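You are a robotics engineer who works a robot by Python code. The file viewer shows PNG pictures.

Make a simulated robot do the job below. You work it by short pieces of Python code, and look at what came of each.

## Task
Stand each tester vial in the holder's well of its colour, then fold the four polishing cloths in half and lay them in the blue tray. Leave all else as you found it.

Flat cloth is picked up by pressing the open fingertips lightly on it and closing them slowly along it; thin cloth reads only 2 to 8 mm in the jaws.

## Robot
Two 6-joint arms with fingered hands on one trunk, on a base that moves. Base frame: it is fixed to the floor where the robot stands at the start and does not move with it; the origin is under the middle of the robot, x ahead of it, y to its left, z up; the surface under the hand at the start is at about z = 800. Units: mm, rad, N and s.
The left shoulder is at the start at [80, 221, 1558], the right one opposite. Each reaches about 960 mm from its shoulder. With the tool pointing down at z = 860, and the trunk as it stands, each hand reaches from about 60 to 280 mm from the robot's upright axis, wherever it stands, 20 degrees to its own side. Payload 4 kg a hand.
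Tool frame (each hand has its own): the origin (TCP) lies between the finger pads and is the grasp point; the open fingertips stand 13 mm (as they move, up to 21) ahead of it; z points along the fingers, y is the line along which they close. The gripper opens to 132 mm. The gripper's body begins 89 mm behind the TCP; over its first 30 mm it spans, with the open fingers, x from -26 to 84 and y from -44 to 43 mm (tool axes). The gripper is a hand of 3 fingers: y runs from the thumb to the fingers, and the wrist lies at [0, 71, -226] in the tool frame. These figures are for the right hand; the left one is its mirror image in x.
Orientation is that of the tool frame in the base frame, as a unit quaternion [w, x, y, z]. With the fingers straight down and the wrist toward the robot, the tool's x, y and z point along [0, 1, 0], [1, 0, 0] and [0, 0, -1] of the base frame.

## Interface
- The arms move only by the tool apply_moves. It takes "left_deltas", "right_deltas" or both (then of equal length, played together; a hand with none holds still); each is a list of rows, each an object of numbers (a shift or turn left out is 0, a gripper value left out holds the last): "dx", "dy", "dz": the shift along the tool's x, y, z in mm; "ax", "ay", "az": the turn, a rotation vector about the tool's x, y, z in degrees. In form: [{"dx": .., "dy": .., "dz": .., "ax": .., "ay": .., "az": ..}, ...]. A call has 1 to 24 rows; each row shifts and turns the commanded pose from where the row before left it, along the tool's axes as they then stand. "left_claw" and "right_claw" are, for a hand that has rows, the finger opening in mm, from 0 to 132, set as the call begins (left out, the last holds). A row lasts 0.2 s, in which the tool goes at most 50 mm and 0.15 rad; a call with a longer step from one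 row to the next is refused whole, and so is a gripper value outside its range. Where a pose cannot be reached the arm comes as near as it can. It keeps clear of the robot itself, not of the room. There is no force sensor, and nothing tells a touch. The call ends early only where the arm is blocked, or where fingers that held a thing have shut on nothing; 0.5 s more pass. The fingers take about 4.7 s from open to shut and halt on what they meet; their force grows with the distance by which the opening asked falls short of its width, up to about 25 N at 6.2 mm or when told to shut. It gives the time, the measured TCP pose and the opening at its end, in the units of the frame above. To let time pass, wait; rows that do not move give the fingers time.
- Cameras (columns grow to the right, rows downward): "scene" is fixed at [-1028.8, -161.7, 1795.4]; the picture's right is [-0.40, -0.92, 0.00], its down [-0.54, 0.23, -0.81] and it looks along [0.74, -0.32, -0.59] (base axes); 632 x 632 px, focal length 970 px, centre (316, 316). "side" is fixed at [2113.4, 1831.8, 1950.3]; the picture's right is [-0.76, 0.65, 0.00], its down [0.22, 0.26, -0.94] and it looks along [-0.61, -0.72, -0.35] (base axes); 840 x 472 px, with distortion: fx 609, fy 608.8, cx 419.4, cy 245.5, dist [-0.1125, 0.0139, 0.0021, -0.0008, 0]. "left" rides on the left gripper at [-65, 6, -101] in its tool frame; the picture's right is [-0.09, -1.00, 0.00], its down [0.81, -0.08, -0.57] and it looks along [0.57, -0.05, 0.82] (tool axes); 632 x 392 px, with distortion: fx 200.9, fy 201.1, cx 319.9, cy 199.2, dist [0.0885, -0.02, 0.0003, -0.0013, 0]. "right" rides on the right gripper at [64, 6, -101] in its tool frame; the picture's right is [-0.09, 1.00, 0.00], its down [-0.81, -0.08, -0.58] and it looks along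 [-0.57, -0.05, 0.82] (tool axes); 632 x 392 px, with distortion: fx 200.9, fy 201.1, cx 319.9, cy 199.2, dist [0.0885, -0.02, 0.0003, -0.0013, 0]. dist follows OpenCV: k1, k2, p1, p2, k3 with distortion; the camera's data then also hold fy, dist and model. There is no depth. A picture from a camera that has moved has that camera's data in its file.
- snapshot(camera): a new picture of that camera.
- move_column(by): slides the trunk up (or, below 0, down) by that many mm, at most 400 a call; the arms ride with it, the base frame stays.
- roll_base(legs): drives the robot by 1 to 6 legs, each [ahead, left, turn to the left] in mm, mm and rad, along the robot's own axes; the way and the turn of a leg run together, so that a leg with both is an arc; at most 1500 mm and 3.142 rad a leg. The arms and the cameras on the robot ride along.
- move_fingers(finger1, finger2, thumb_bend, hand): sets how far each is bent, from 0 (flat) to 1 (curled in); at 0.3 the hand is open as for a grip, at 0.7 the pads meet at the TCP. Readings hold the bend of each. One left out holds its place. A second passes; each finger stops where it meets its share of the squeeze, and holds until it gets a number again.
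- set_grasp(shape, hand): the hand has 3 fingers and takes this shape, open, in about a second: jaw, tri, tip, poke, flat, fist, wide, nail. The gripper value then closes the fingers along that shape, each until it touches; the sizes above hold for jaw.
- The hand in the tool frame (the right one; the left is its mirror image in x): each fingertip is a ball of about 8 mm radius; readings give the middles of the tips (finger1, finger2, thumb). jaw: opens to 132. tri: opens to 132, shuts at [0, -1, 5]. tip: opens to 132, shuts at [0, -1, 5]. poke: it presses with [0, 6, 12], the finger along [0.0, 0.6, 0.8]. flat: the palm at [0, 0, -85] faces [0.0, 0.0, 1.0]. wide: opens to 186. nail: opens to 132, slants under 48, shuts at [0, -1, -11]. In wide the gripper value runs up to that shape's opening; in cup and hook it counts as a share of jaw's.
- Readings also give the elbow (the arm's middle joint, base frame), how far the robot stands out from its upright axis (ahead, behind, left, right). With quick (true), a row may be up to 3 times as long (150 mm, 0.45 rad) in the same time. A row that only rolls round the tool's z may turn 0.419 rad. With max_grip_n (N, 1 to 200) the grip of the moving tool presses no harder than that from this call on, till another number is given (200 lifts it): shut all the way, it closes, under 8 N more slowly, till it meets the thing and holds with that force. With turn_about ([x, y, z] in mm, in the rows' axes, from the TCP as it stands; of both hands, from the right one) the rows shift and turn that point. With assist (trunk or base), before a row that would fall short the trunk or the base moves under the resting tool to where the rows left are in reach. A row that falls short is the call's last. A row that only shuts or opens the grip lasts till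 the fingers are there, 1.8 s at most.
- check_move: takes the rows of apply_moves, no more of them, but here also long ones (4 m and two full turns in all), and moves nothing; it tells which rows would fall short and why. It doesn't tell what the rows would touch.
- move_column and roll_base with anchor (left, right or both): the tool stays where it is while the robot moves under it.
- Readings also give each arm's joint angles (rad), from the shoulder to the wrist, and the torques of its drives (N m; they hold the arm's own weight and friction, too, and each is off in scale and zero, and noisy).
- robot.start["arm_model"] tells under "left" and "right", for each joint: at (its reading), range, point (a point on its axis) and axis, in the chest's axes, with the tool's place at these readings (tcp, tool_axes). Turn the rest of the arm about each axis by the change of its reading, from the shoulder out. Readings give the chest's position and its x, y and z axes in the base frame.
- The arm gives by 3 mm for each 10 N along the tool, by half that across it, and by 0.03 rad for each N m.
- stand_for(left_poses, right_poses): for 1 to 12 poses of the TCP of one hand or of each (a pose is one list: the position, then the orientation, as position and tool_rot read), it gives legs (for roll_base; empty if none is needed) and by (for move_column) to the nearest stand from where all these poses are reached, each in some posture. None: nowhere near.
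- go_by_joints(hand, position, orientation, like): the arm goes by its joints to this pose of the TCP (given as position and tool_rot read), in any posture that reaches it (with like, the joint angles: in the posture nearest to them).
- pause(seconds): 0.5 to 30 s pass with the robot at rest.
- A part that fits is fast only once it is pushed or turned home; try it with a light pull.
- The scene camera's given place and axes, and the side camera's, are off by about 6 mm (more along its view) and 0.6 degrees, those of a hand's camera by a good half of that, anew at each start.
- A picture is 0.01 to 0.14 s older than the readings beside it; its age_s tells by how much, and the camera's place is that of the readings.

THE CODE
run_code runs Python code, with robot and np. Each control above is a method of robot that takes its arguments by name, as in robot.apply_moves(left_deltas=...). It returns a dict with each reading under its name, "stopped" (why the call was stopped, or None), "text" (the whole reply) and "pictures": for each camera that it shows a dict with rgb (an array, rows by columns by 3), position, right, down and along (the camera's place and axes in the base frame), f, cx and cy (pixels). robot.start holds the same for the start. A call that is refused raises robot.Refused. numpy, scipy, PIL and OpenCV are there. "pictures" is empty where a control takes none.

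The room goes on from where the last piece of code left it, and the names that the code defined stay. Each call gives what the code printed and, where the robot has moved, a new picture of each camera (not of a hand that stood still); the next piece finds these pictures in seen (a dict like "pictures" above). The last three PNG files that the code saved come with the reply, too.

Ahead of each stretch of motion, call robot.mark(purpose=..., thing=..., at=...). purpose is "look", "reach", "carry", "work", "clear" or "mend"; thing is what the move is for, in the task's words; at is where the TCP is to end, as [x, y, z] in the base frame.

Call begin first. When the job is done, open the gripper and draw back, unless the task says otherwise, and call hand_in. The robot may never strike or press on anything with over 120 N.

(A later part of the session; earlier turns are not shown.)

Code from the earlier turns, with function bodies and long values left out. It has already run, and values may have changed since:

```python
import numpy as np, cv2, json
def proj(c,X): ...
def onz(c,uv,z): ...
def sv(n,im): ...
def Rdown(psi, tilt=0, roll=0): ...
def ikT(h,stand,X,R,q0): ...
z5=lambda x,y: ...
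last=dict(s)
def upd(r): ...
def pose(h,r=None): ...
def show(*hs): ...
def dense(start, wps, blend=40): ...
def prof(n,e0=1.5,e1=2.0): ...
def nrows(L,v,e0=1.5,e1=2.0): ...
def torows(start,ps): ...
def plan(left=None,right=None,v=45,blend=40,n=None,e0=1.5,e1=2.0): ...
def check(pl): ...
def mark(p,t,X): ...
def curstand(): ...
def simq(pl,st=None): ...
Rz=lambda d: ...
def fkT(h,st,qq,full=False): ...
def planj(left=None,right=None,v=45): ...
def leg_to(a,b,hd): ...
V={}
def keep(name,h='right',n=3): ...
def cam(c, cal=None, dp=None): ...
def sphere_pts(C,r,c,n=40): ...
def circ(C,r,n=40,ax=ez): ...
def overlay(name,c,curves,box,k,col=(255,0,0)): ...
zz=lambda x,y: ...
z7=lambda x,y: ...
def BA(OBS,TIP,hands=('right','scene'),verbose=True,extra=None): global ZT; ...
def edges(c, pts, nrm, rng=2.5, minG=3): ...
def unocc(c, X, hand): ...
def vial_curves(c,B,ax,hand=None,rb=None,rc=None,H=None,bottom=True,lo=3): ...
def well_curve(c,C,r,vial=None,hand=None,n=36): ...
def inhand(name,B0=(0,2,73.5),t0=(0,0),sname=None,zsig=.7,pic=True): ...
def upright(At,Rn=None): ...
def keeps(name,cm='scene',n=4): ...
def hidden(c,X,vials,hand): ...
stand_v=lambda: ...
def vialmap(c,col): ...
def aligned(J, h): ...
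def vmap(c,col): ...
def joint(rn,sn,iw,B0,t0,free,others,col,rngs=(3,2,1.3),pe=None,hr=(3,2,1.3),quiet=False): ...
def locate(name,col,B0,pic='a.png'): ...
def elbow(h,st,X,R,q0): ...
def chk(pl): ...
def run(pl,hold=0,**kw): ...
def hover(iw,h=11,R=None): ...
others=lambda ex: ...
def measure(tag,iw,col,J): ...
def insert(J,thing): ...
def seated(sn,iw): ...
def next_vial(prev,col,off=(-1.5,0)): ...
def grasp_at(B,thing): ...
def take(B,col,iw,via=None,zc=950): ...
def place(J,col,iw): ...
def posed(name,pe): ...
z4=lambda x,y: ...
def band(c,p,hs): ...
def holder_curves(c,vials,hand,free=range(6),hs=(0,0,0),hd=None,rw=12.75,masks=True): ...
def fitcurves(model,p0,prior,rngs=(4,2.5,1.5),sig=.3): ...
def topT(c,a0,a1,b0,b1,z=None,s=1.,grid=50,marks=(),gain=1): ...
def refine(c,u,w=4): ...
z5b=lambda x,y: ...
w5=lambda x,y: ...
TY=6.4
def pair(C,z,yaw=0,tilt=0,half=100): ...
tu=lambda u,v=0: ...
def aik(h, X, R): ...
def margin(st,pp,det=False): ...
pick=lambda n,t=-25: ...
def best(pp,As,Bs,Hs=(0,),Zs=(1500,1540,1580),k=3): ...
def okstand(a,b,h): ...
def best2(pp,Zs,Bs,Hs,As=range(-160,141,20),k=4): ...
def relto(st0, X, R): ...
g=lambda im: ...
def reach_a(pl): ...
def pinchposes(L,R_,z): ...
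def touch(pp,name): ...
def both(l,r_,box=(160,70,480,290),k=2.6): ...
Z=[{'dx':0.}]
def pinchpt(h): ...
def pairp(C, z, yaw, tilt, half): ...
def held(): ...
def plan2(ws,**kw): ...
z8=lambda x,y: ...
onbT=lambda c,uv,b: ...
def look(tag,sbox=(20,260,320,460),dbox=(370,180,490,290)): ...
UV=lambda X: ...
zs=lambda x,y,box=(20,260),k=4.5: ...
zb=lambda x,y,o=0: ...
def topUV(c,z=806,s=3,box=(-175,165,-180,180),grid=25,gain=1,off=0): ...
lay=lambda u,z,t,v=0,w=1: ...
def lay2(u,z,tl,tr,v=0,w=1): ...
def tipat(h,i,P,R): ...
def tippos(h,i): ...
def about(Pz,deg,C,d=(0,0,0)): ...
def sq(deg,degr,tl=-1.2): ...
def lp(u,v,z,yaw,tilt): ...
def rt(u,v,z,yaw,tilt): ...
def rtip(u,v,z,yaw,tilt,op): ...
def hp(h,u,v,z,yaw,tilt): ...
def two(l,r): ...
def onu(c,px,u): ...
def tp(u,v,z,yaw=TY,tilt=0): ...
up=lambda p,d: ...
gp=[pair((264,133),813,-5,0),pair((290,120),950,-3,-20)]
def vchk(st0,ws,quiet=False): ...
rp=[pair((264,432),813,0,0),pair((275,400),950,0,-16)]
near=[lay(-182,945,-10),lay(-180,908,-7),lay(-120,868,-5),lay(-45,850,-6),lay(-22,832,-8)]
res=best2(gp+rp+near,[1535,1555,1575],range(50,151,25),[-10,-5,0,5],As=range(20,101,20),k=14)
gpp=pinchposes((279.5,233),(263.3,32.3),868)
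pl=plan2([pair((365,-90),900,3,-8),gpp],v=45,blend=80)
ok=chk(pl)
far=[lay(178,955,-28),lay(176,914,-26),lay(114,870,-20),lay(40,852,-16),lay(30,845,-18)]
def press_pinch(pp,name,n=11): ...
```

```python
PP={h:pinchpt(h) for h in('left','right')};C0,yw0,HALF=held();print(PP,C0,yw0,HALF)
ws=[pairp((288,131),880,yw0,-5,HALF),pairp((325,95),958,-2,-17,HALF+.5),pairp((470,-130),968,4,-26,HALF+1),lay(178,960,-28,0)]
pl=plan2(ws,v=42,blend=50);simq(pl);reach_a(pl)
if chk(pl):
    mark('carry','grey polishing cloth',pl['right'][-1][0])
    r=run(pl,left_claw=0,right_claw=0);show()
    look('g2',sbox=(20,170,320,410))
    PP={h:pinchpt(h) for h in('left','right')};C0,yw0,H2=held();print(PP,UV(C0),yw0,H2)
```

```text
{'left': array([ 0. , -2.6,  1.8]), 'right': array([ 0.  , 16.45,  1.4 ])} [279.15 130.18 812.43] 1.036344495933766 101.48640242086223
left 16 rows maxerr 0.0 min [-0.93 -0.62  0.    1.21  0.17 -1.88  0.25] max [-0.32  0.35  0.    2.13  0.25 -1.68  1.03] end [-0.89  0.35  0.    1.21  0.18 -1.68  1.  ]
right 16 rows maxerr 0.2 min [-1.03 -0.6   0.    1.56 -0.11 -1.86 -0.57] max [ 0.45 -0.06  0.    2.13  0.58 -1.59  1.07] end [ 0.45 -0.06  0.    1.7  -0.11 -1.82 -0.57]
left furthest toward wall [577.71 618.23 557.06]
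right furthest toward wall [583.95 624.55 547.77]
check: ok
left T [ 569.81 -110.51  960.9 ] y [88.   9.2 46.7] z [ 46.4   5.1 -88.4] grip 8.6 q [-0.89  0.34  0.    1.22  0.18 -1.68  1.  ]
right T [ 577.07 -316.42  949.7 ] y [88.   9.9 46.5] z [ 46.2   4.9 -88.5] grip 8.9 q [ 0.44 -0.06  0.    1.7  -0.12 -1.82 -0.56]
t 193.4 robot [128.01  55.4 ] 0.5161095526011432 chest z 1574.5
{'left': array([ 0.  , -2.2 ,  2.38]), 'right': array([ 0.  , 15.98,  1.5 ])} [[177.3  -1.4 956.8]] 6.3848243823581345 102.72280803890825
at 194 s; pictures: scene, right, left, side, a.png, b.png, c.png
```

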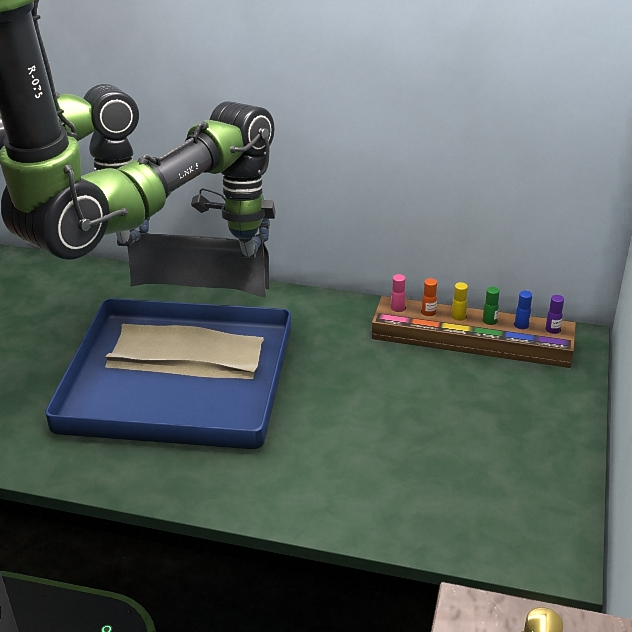

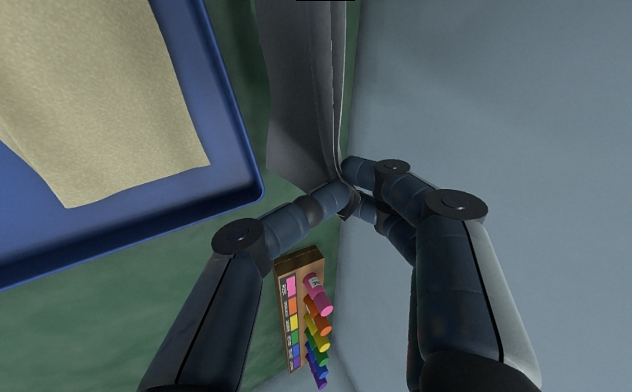

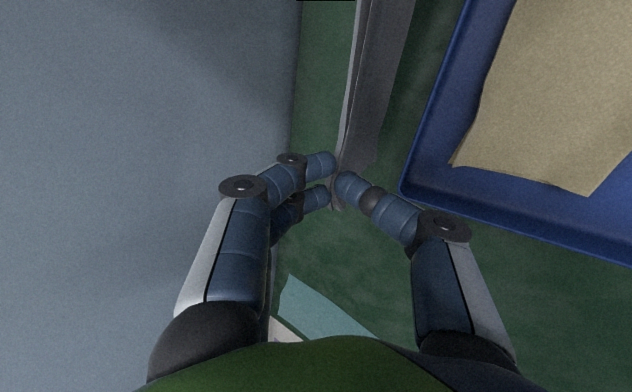

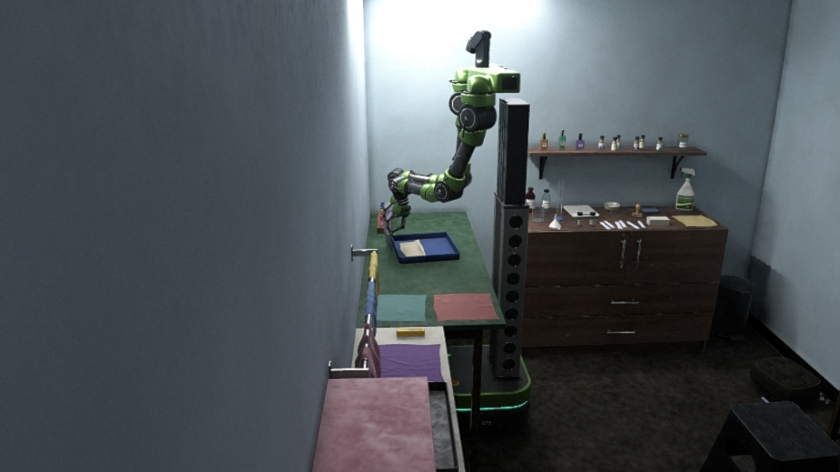

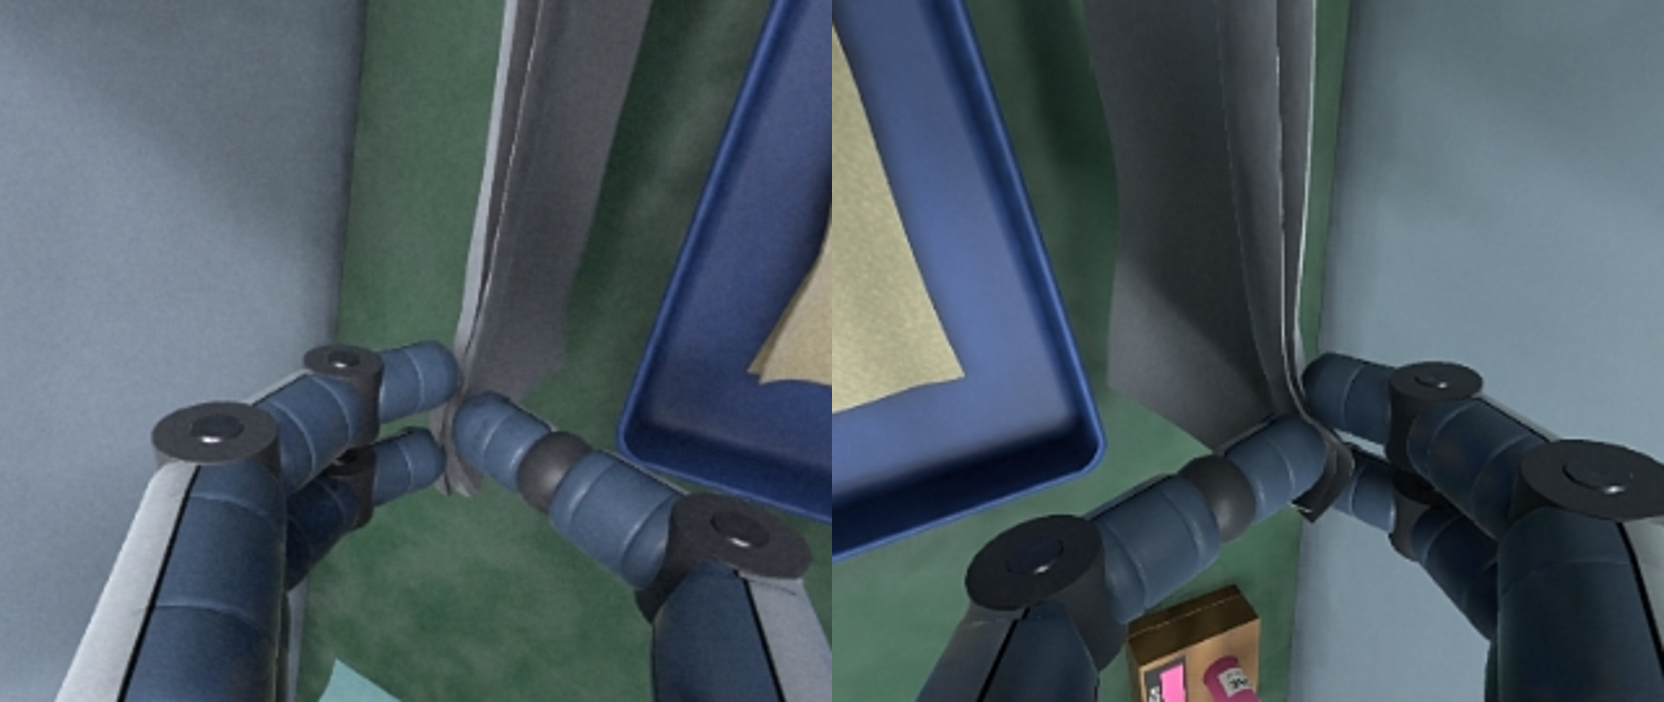

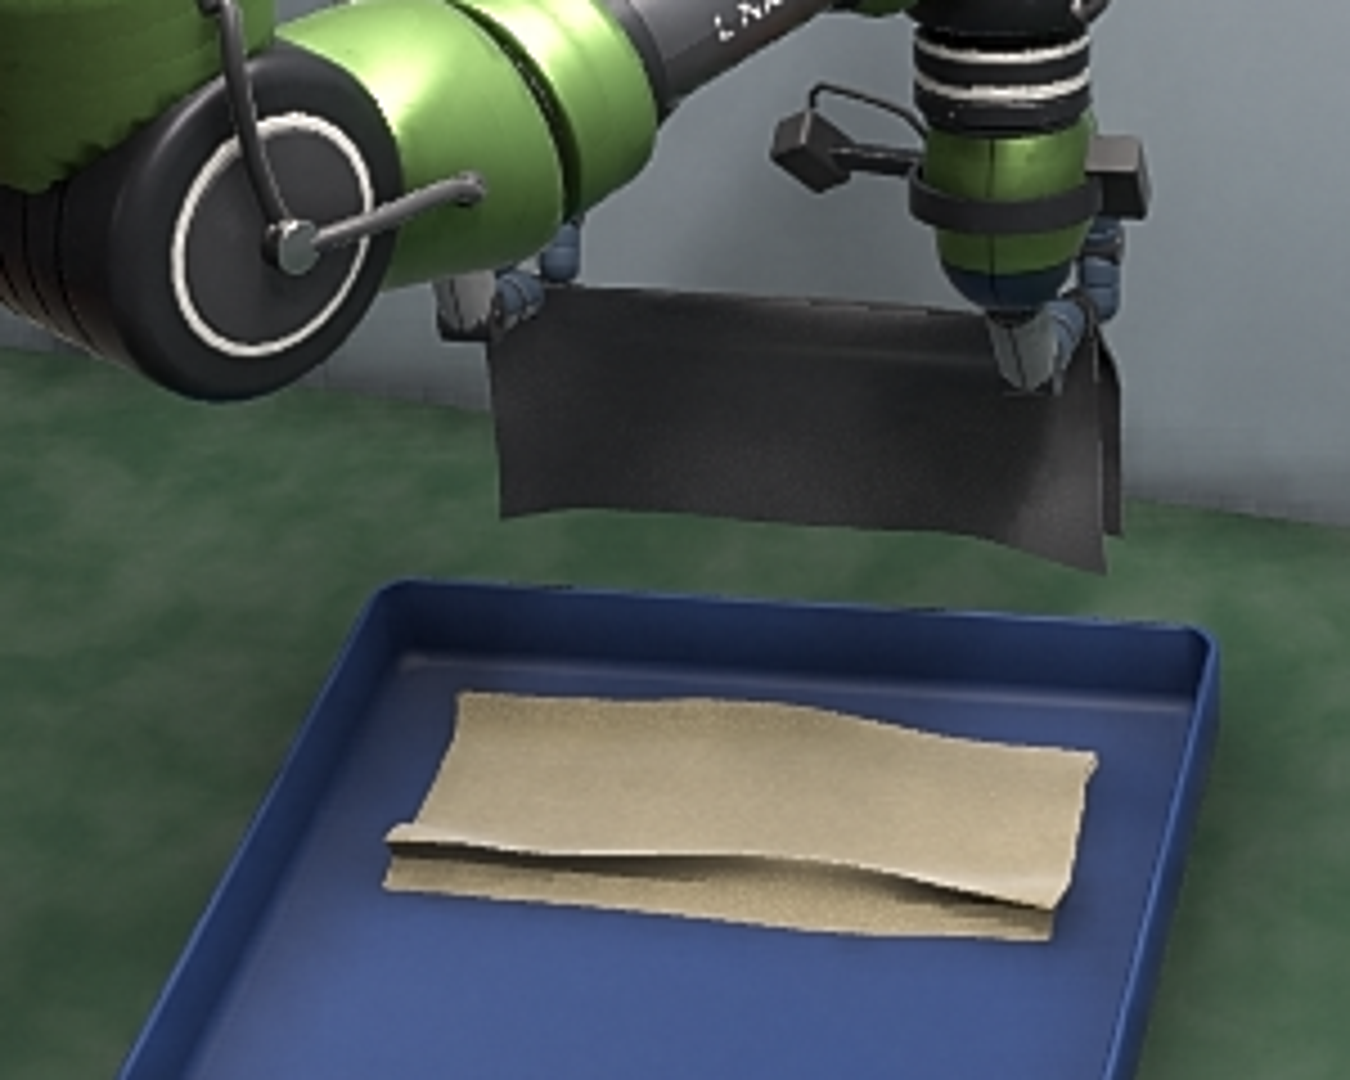

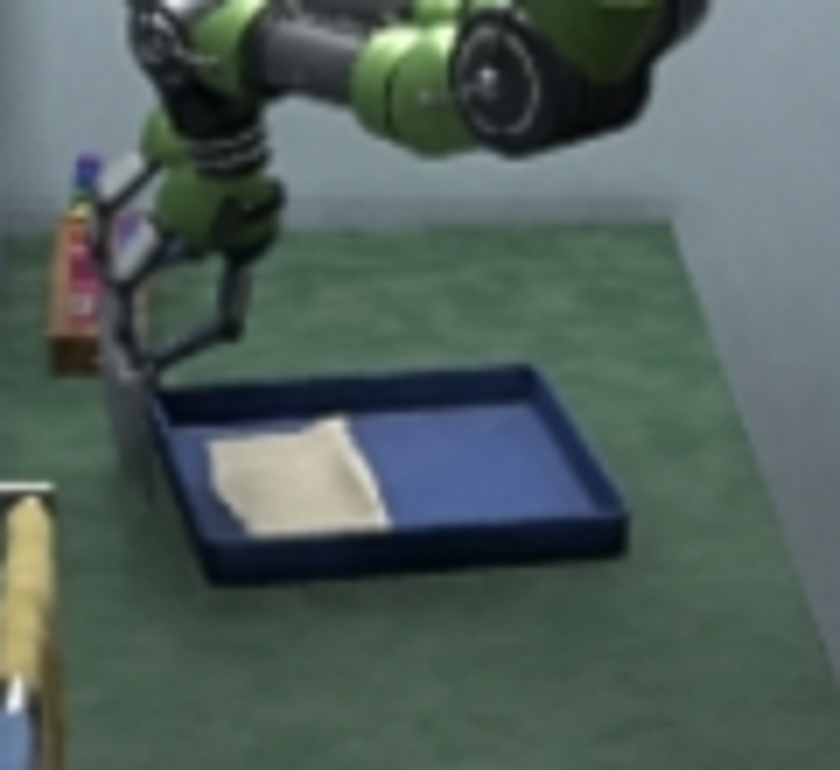

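```python
ws=[lay(174,910,-26,0),lay(118,870,-20,0),lay(48,855,-16,0)]
pl=plan2(ws,v=26,blend=20);simq(pl)
if chk(pl):
    mark('carry','grey polishing cloth',pl['right'][-1][0])
    r=run(pl,left_claw=0,right_claw=0);show()
    look('g3',sbox=(20,220,320,460))
    sv('t.png',np.concatenate([topUV(cam(V['g3l']),z=810,s=4,box=(-30,170,0,160),grid=20),topUV(cam(V['g3r']),z=810,s=4,box=(-30,170,-160,0),grid=20)],1))
```

```text
left 9 rows maxerr 0.1 min [-1.03  0.31  0.    0.93  0.18 -1.65  0.97] max [-0.88  0.38  0.    1.16  0.38 -1.47  1.06] end [-1.03  0.31  0.    0.97  0.38 -1.47  1.06]
right 9 rows maxerr 0.1 min [ 0.44 -0.19  0.    1.49 -0.27 -1.79 -0.68] max [ 0.59 -0.04  0.    1.65 -0.12 -1.68 -0.56] end [ 0.59 -0.19  0.    1.54 -0.27 -1.68 -0.68]
check: ok
left T [ 441.66 -123.15  858.  ] y [95.5 11.  27.6] z [ 27.4   3.2 -96.1] grip 8.2 q [-1.03  0.29  0.    0.99  0.38 -1.48  1.07]
right T [ 446.62 -328.18  853.2 ] y [95.5 10.9 27.6] z [ 27.4   3.2 -96.1] grip 8.9 q [ 0.58 -0.2   0.    1.55 -0.26 -1.68 -0.68]
t 197.4 robot [128.01  55.4 ] 0.5161095526011432 chest z 1574.5
at 197 s; pictures: scene, right, left, side, b.png, c.png, t.png
```

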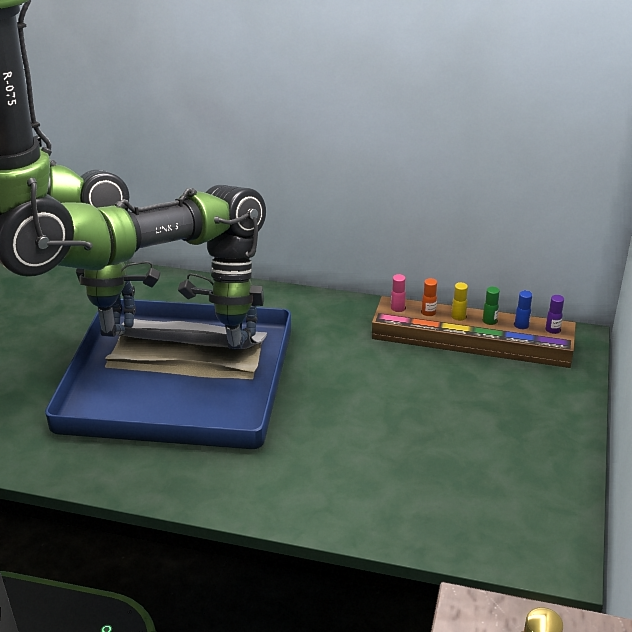

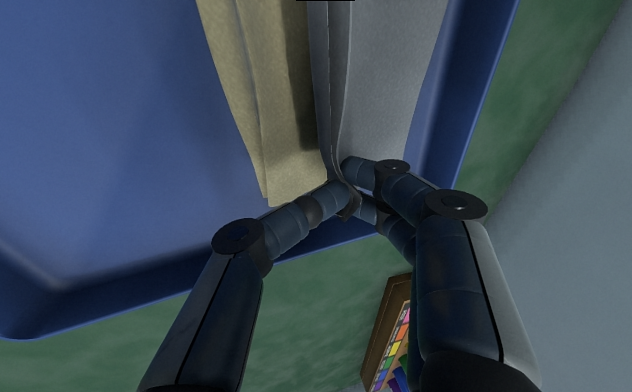

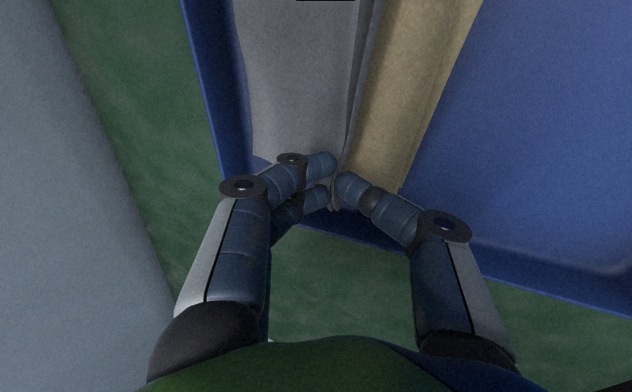

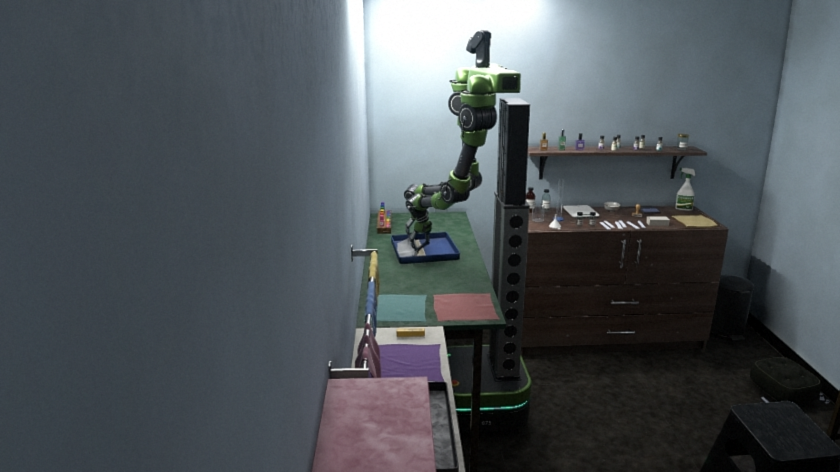

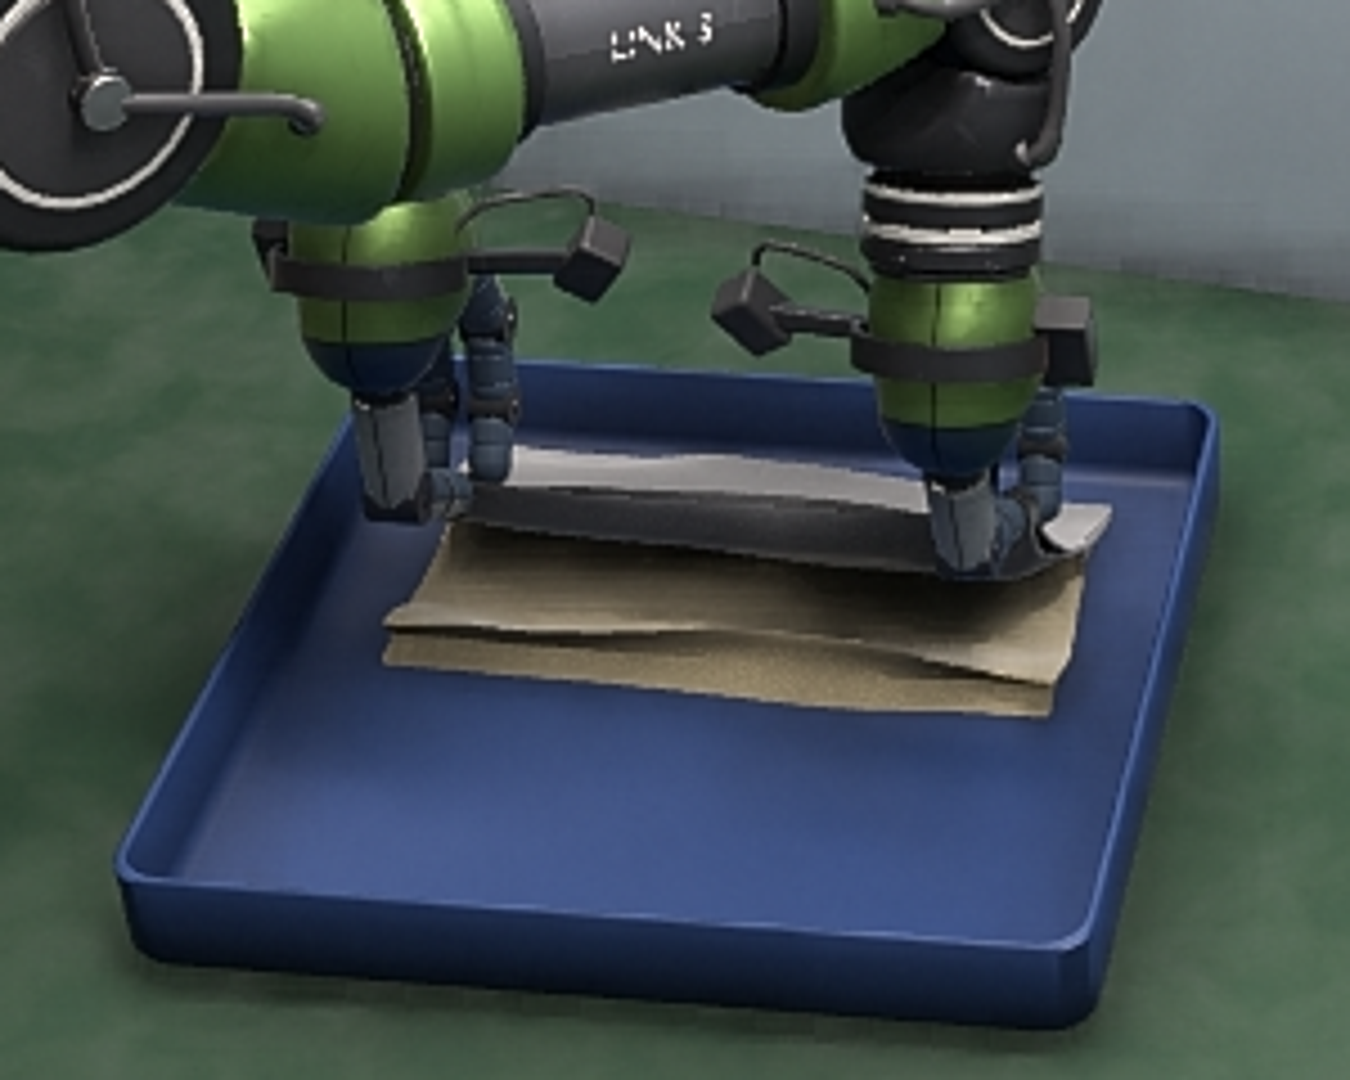

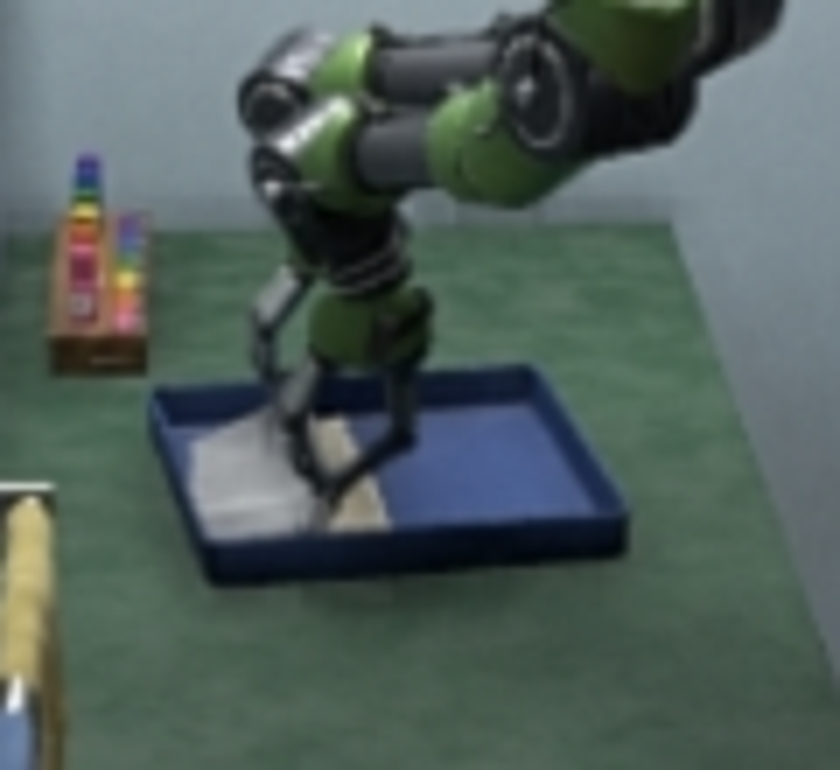

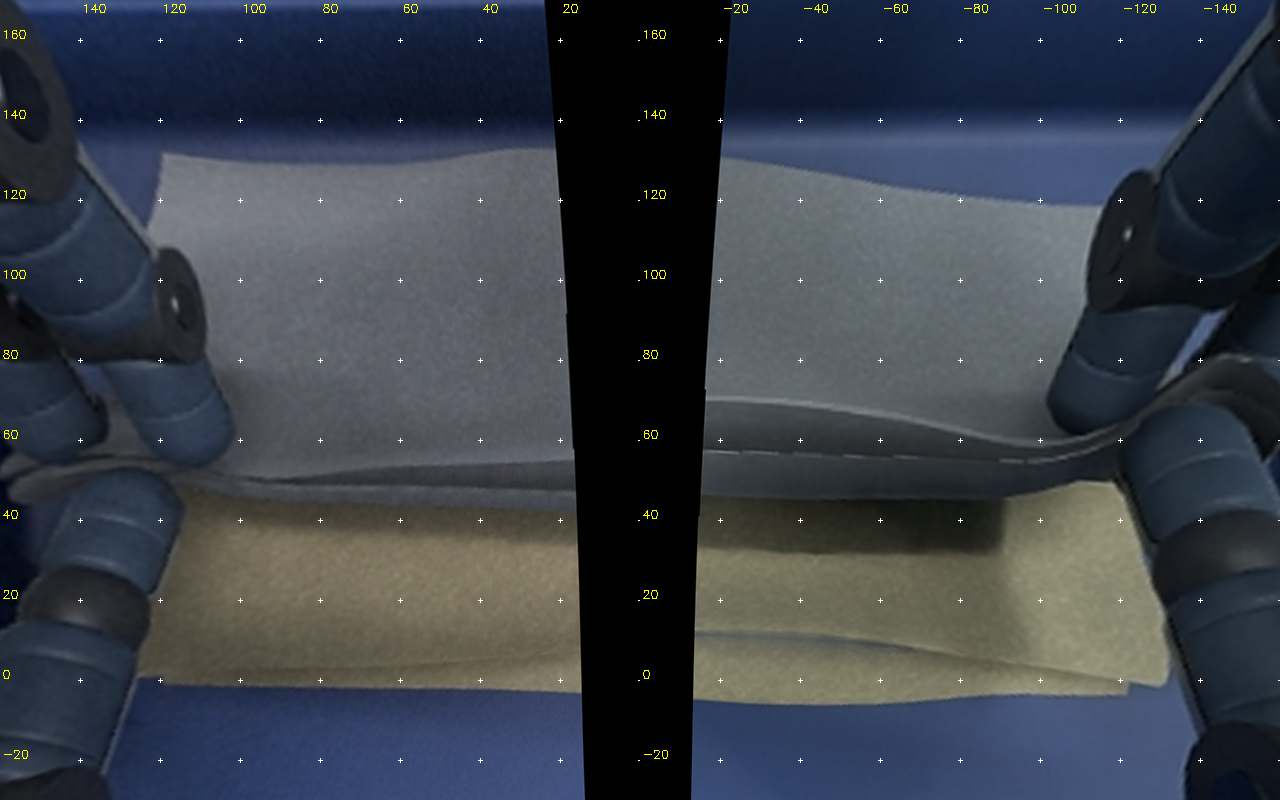

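```python
pl=plan2([lay(38,847,-15,0),lay(30,839,-14,0)],v=10,blend=6);simq(pl)
if chk(pl):
    mark('carry','grey polishing cloth',pl['right'][-1][0])
    r=run(pl,left_claw=0,right_claw=0)
    rel=[lay(30,839,-14,0),lay(29,841,-14,0),lay(28,844,-14,0),lay(27,848,-13,0),lay(25,856,-13,0),lay(18,874,-12,2),lay(6,892,-11,8),lay(0,900,-11,12)]
    pl={h:[w[h] for w in rel] for h in('left','right')}
    mark('clear','grey polishing cloth',pl['right'][-1][0])
    r=run(pl,left_claw=56,right_claw=56);show()
    look('g4');sv('c.png',topUV(cam(V['sg4'])))
    sv('a.png',np.concatenate([topUV(cam(V['g4l']),z=812,s=4,box=(-30,170,0,160),grid=20),topUV(cam(V['g4r']),z=812,s=4,box=(-30,170,-160,0),grid=20)],1))
```

```text
left 4 rows maxerr 0.2 min [-1.05  0.31  0.    0.9   0.39 -1.47  1.05] max [-1.04  0.32  0.    0.96  0.42 -1.43  1.06] end [-1.05  0.32  0.    0.9   0.42 -1.43  1.05]
right 4 rows maxerr 0.1 min [ 0.6  -0.19  0.    1.49 -0.3  -1.68 -0.69] max [ 0.62 -0.19  0.    1.54 -0.27 -1.65 -0.68] end [ 0.62 -0.19  0.    1.49 -0.3  -1.65 -0.69]
check: ok
left T [ 392.56 -116.3   902.9 ] y [97.5 11.  19.1] z [ 19.1   1.6 -98.2] grip 55.4 q [-1.07  0.18  0.    1.29  0.47 -1.66  1.17]
right T [ 398.08 -323.04  899.1 ] y [97.6 10.4 19.1] z [ 19.    1.8 -98.2] grip 55.4 q [ 0.61 -0.3   0.    1.77 -0.34 -1.85 -0.74]
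t 200.7 robot [128.01  55.4 ] 0.5734053321142255 chest z 1574.5
at 201 s; pictures: scene, right, left, side, b.png, c.png, a.png
```

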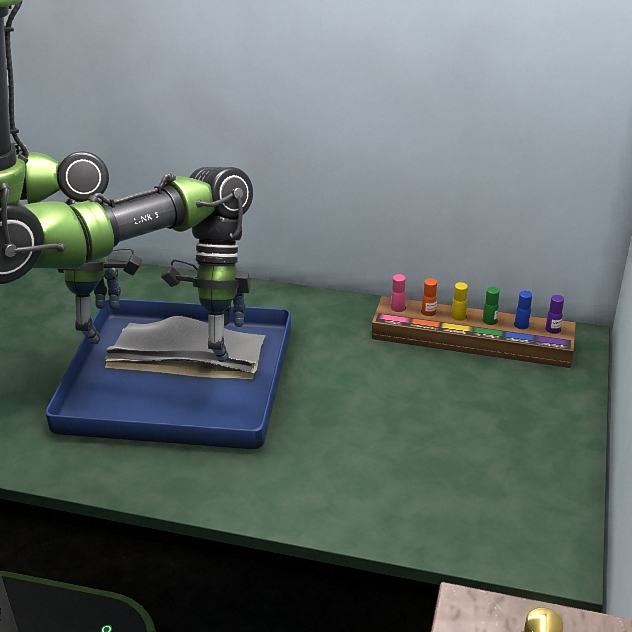

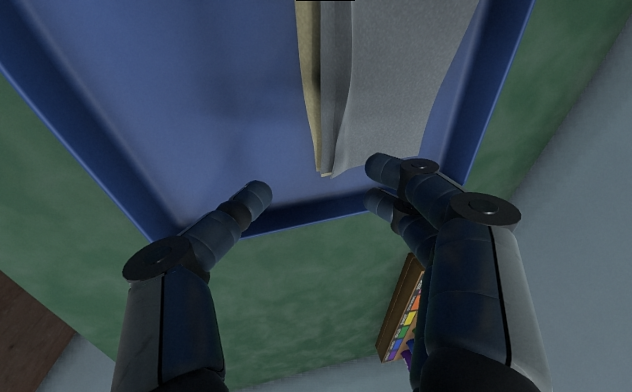

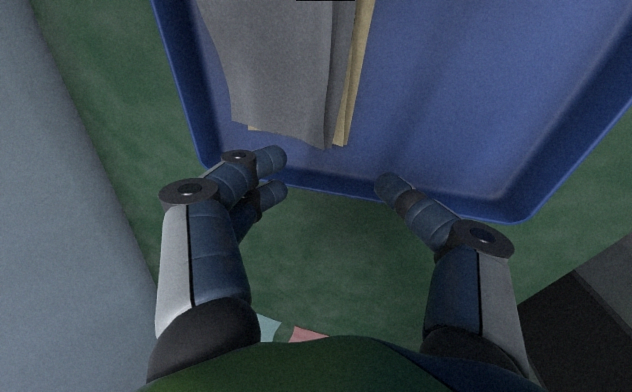

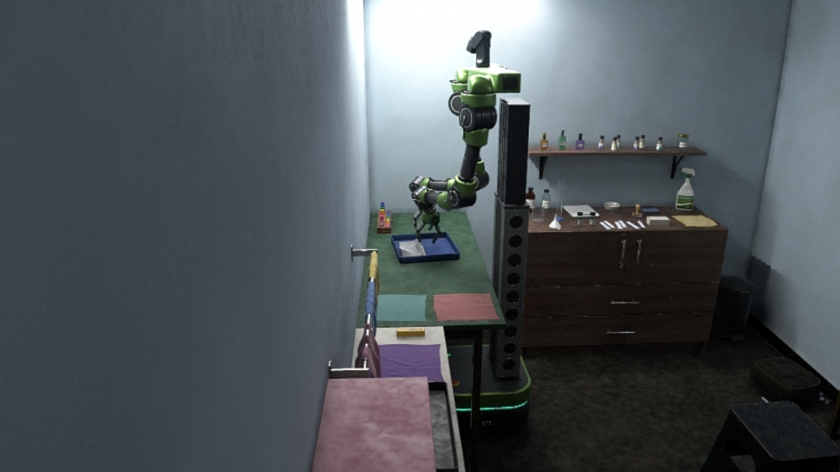

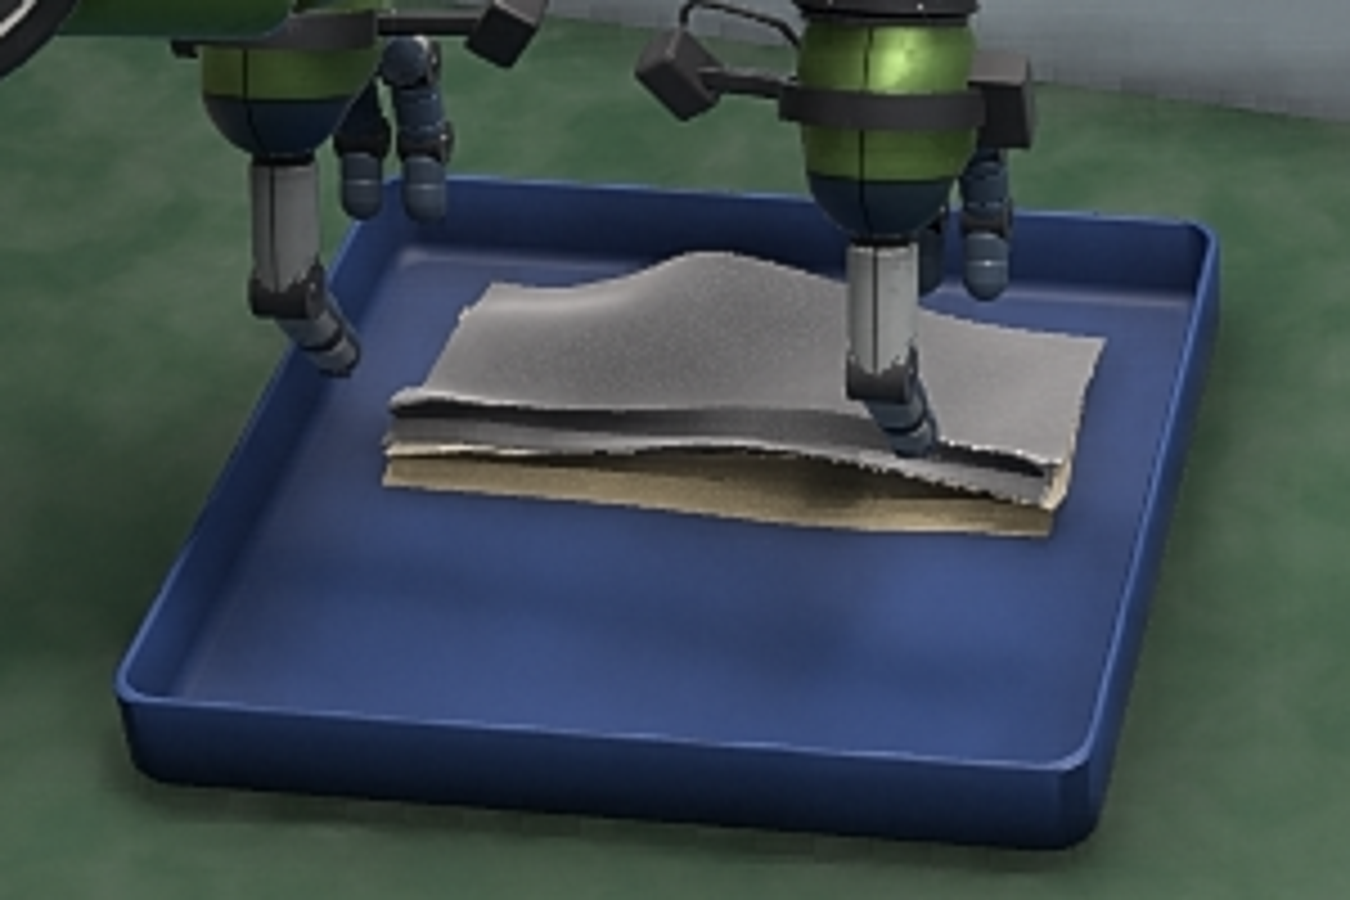

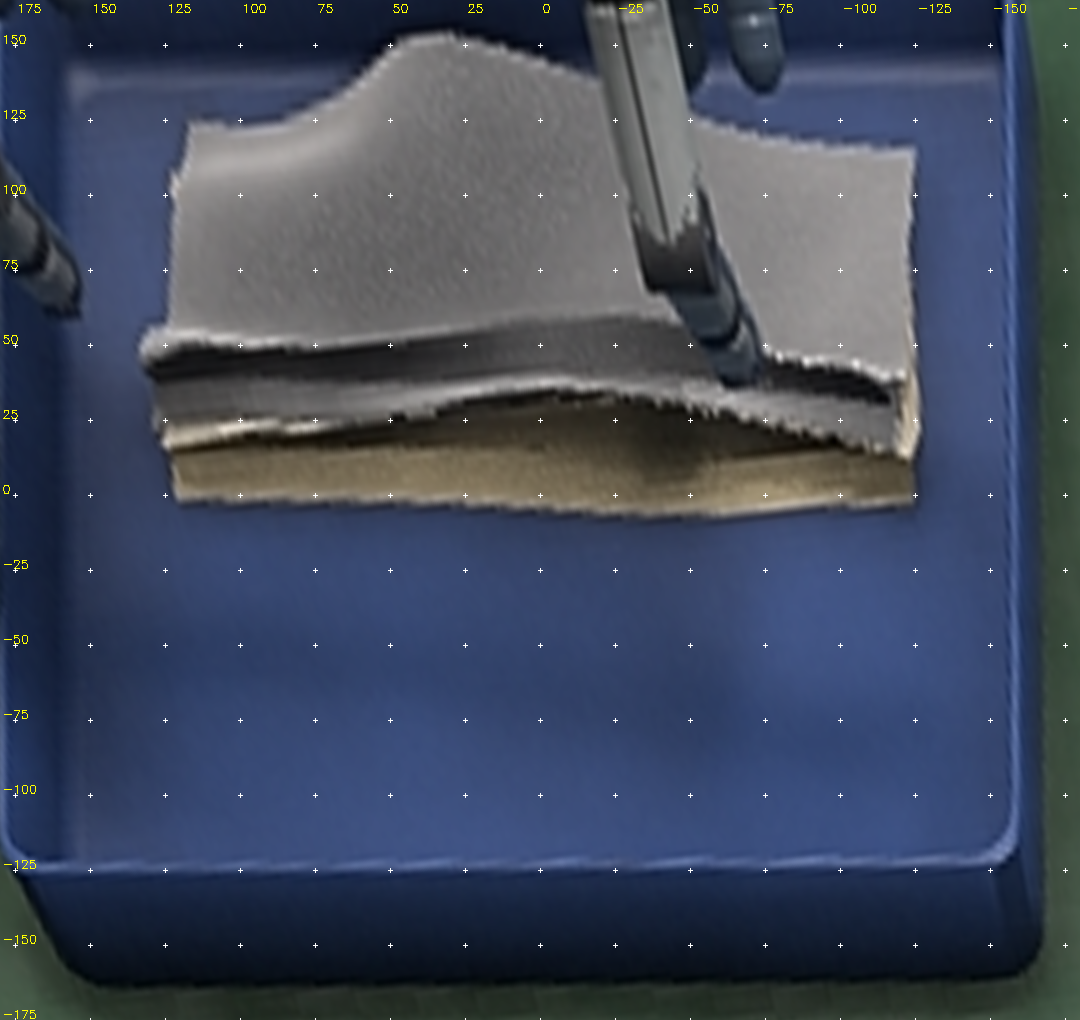

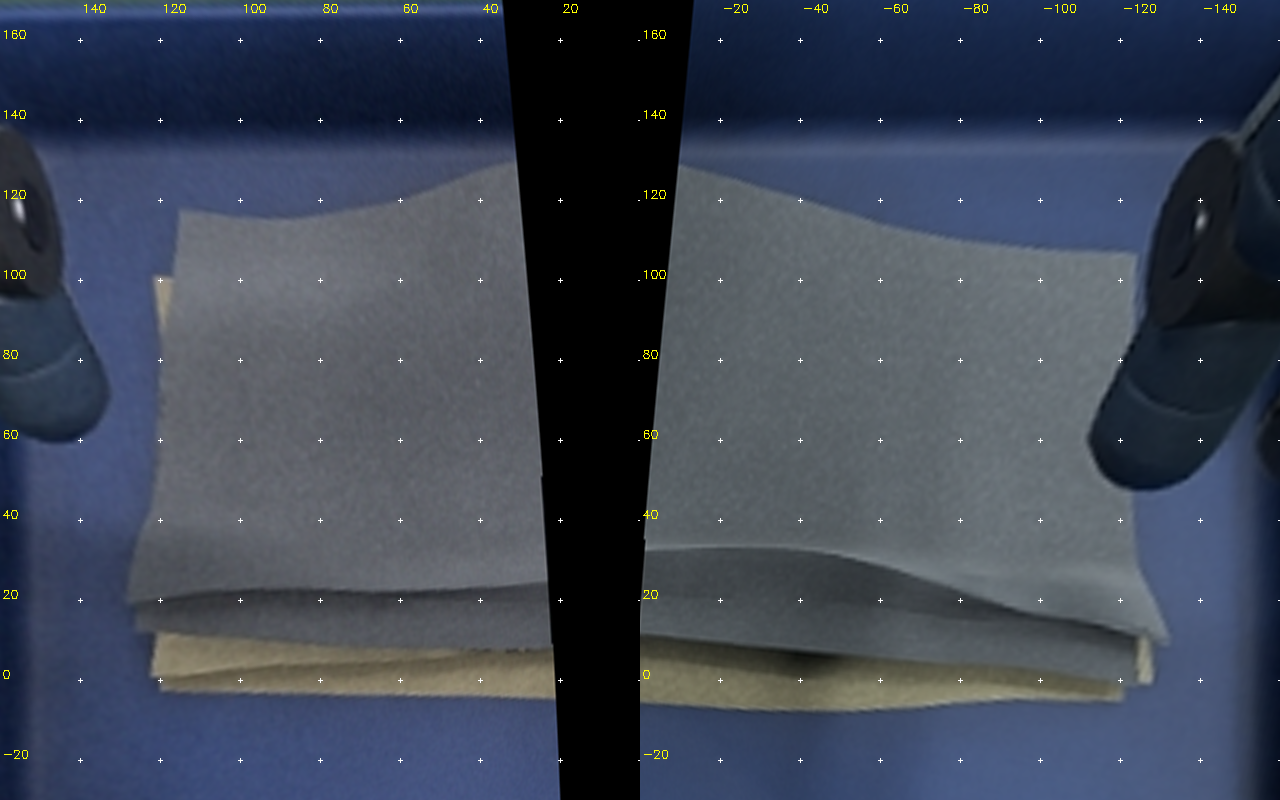

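```python
keeps('dg4b','side',n=10)
im=np.asarray(V['dg4b']['rgb']).astype(float)
crop=np.clip(255*(im[226:266,388:440]/255)**0.8,0,255).astype(np.uint8)
sv('b.png',cv2.resize(crop,None,fx=20,fy=20,interpolation=cv2.INTER_CUBIC))
iml=np.asarray(V['g4l']['rgb']).astype(float);imr=np.asarray(V['g4r']['rgb']).astype(float)
f=lambda im:cv2.resize(np.clip(255*(im/255)**0.7,0,255).astype(np.uint8),None,fx=3.6,fy=3.6,interpolation=cv2.INTER_CUBIC)
sv('a.png',np.concatenate([f(iml[0:190,170:390]),f(imr[0:190,280:500])],1))
# height of hem: match scene outline against the left hand camera's outline
cs=cam(V['sg4']);cl=cam(V['g4l'])
for (u,v) in[(153,35),(140,60),(124,85)]:
    px=proj(cs,np.r_[tu(u,v),806.])
    for z in(812,818,824,830):
        X=onz(cs,px,float(z));print(u,v,z,UV(X)[0],UV(onz(cl,proj(cl,X),812.))[0])
```

```text
153 35 812 [144.9  32.4 812. ] [144.9  32.4 812. ]
153 35 818 [136.9  29.8 818. ] [141.4  29.1 812. ]
153 35 824 [128.8  27.2 824. ] [137.7  25.6 812. ]
153 35 830 [120.7  24.6 830. ] [133.8  21.8 812. ]
140 60 812 [132.   57.3 812. ] [132.   57.3 812. ]
140 60 818 [124.   54.5 818. ] [128.2  54.6 812. ]
140 60 824 [116.   51.8 824. ] [124.2  51.7 812. ]
140 60 830 [108.  49. 830.] [119.8  48.6 812. ]
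124 85 812 [116.1  82.1 812. ] [116.1  82.1 812. ]
124 85 818 [108.2  79.2 818. ] [111.9  80.  812. ]
124 85 824 [100.3  76.3 824. ] [107.4  77.8 812. ]
124 85 830 [ 92.4  73.4 830. ] [102.7  75.4 812. ]
at 201 s; pictures: b.png, a.png
```

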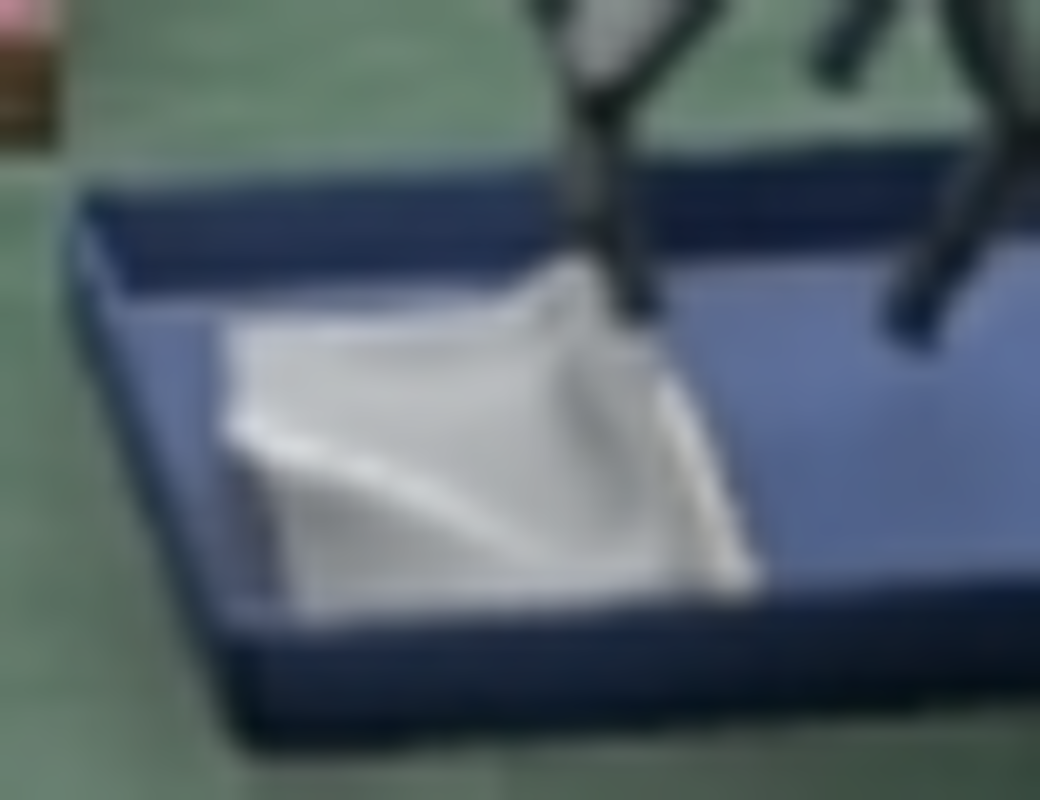

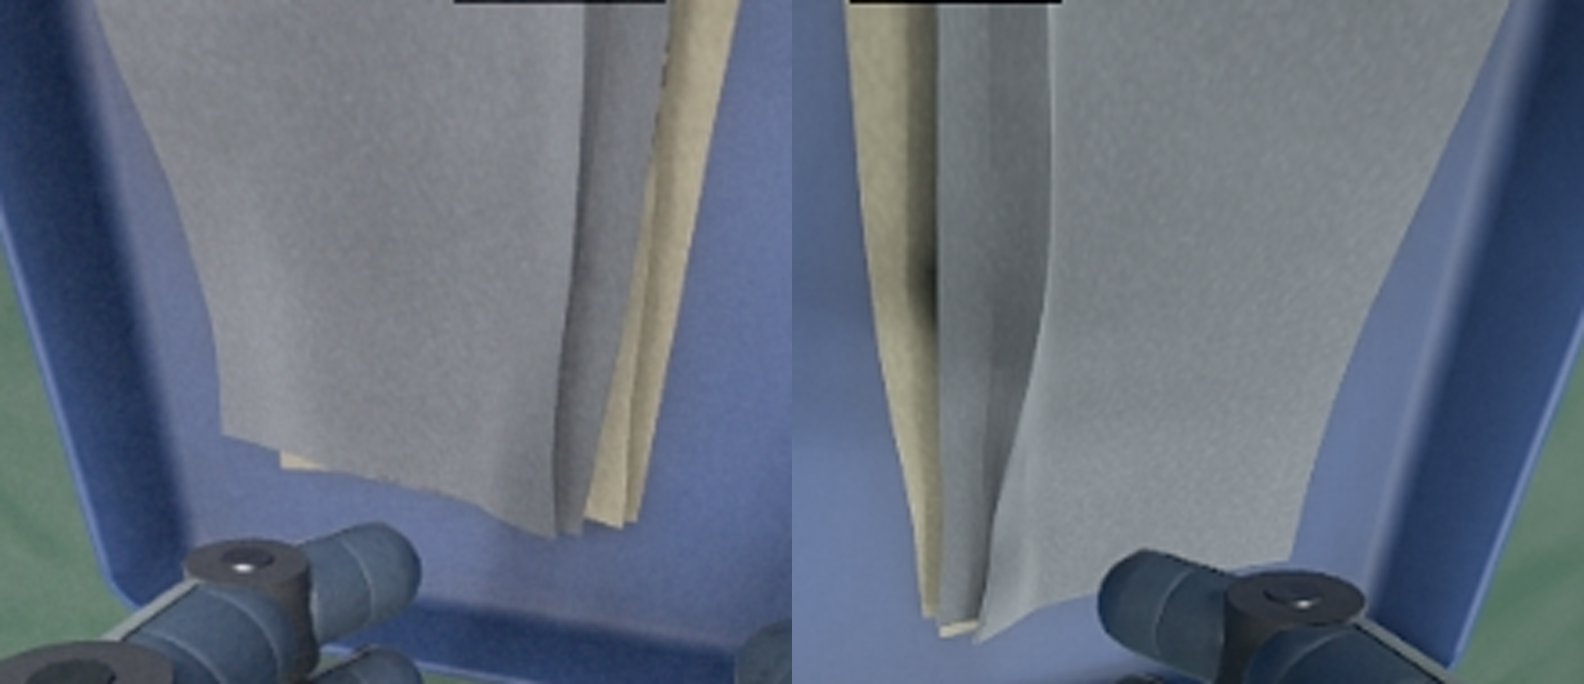

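```python
def rth(u,v,z,tilt=-20): return tipat('right',2,np.r_[tu(u,v),z],Rdown(TY,tilt))
Rr=[rth(40,-10,885,-17),rth(84,24,850),rth(102,25,833),rth(114,25,823),rth(117,25,820)]
pl=plan(right=Rr,left=[tp(20,200,905,4,-10),tp(10,290,900,2,-8)],v=26,blend=10,e1=2.6)
pl['right']+=[rth(117,25,820),rth(116,25,828),rth(110,27,850),rth(100,30,868),rth(96,32,874)]
pl['left']+=[pl['left'][-1]]*5
simq(pl);reach_a(pl)
for X,R in pl['right']:print(UV(X+R@np.array(last['right_fingertips'][2]))[0],UV(X+R@np.array(last['right_fingertips'][0]))[0])
ok=chk(pl)
```

```text
left 16 rows maxerr 0.3 min [-1.06 -0.19  0.    1.3   0.42 -1.87  0.87] max [-0.8   0.17  0.    1.67  0.47 -1.67  1.16] end [-0.8  -0.19  0.    1.67  0.42 -1.87  0.87]
right 16 rows maxerr 0.1 min [ 0.07 -0.3   0.    1.38 -0.32 -1.87 -0.72] max [ 0.59 -0.07  0.    1.77 -0.06 -1.65 -0.18] end [ 0.07 -0.17  0.    1.64 -0.06 -1.82 -0.18]
left furthest toward wall [481.17 469.1  413.43]
right furthest toward wall [590.42 608.11 534.29]
[-43.9 -83.7 887.5] [ 28.6 -71.6 901.8]
[-25.1 -67.2 886.9] [ 47.1 -55.  902.8]
[ -6.2 -50.6 886.3] [ 65.5 -38.3 903.8]
[ 12.6 -34.  885.8] [ 84.  -21.7 904.8]
[ 31.5 -17.5 885.2] [102.4  -5.  905.8]
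[ 49.4  -2.8 877.5] [119.8   9.7 899.5]
[ 66.4  10.4 864. ] [136.4  22.9 887.4]
[ 83.6  22.6 850. ] [153.1  35.1 874.9]
[101.   24.9 834.1] [170.5  37.4 858.9]
[112.5  25.  824.3] [182.   37.5 849.1]
[117.  25. 820.] [186.5  37.5 844.9]
[117.  25. 820.] [186.5  37.5 844.9]
[116.  25. 828.] [185.5  37.5 852.9]
[110.  27. 850.] [179.5  39.5 874.9]
[100.  30. 868.] [169.5  42.5 892.9]
[ 96.  32. 874.] [165.5  44.5 898.9]
check: ok
at 201 s; pictures: scene, side
```

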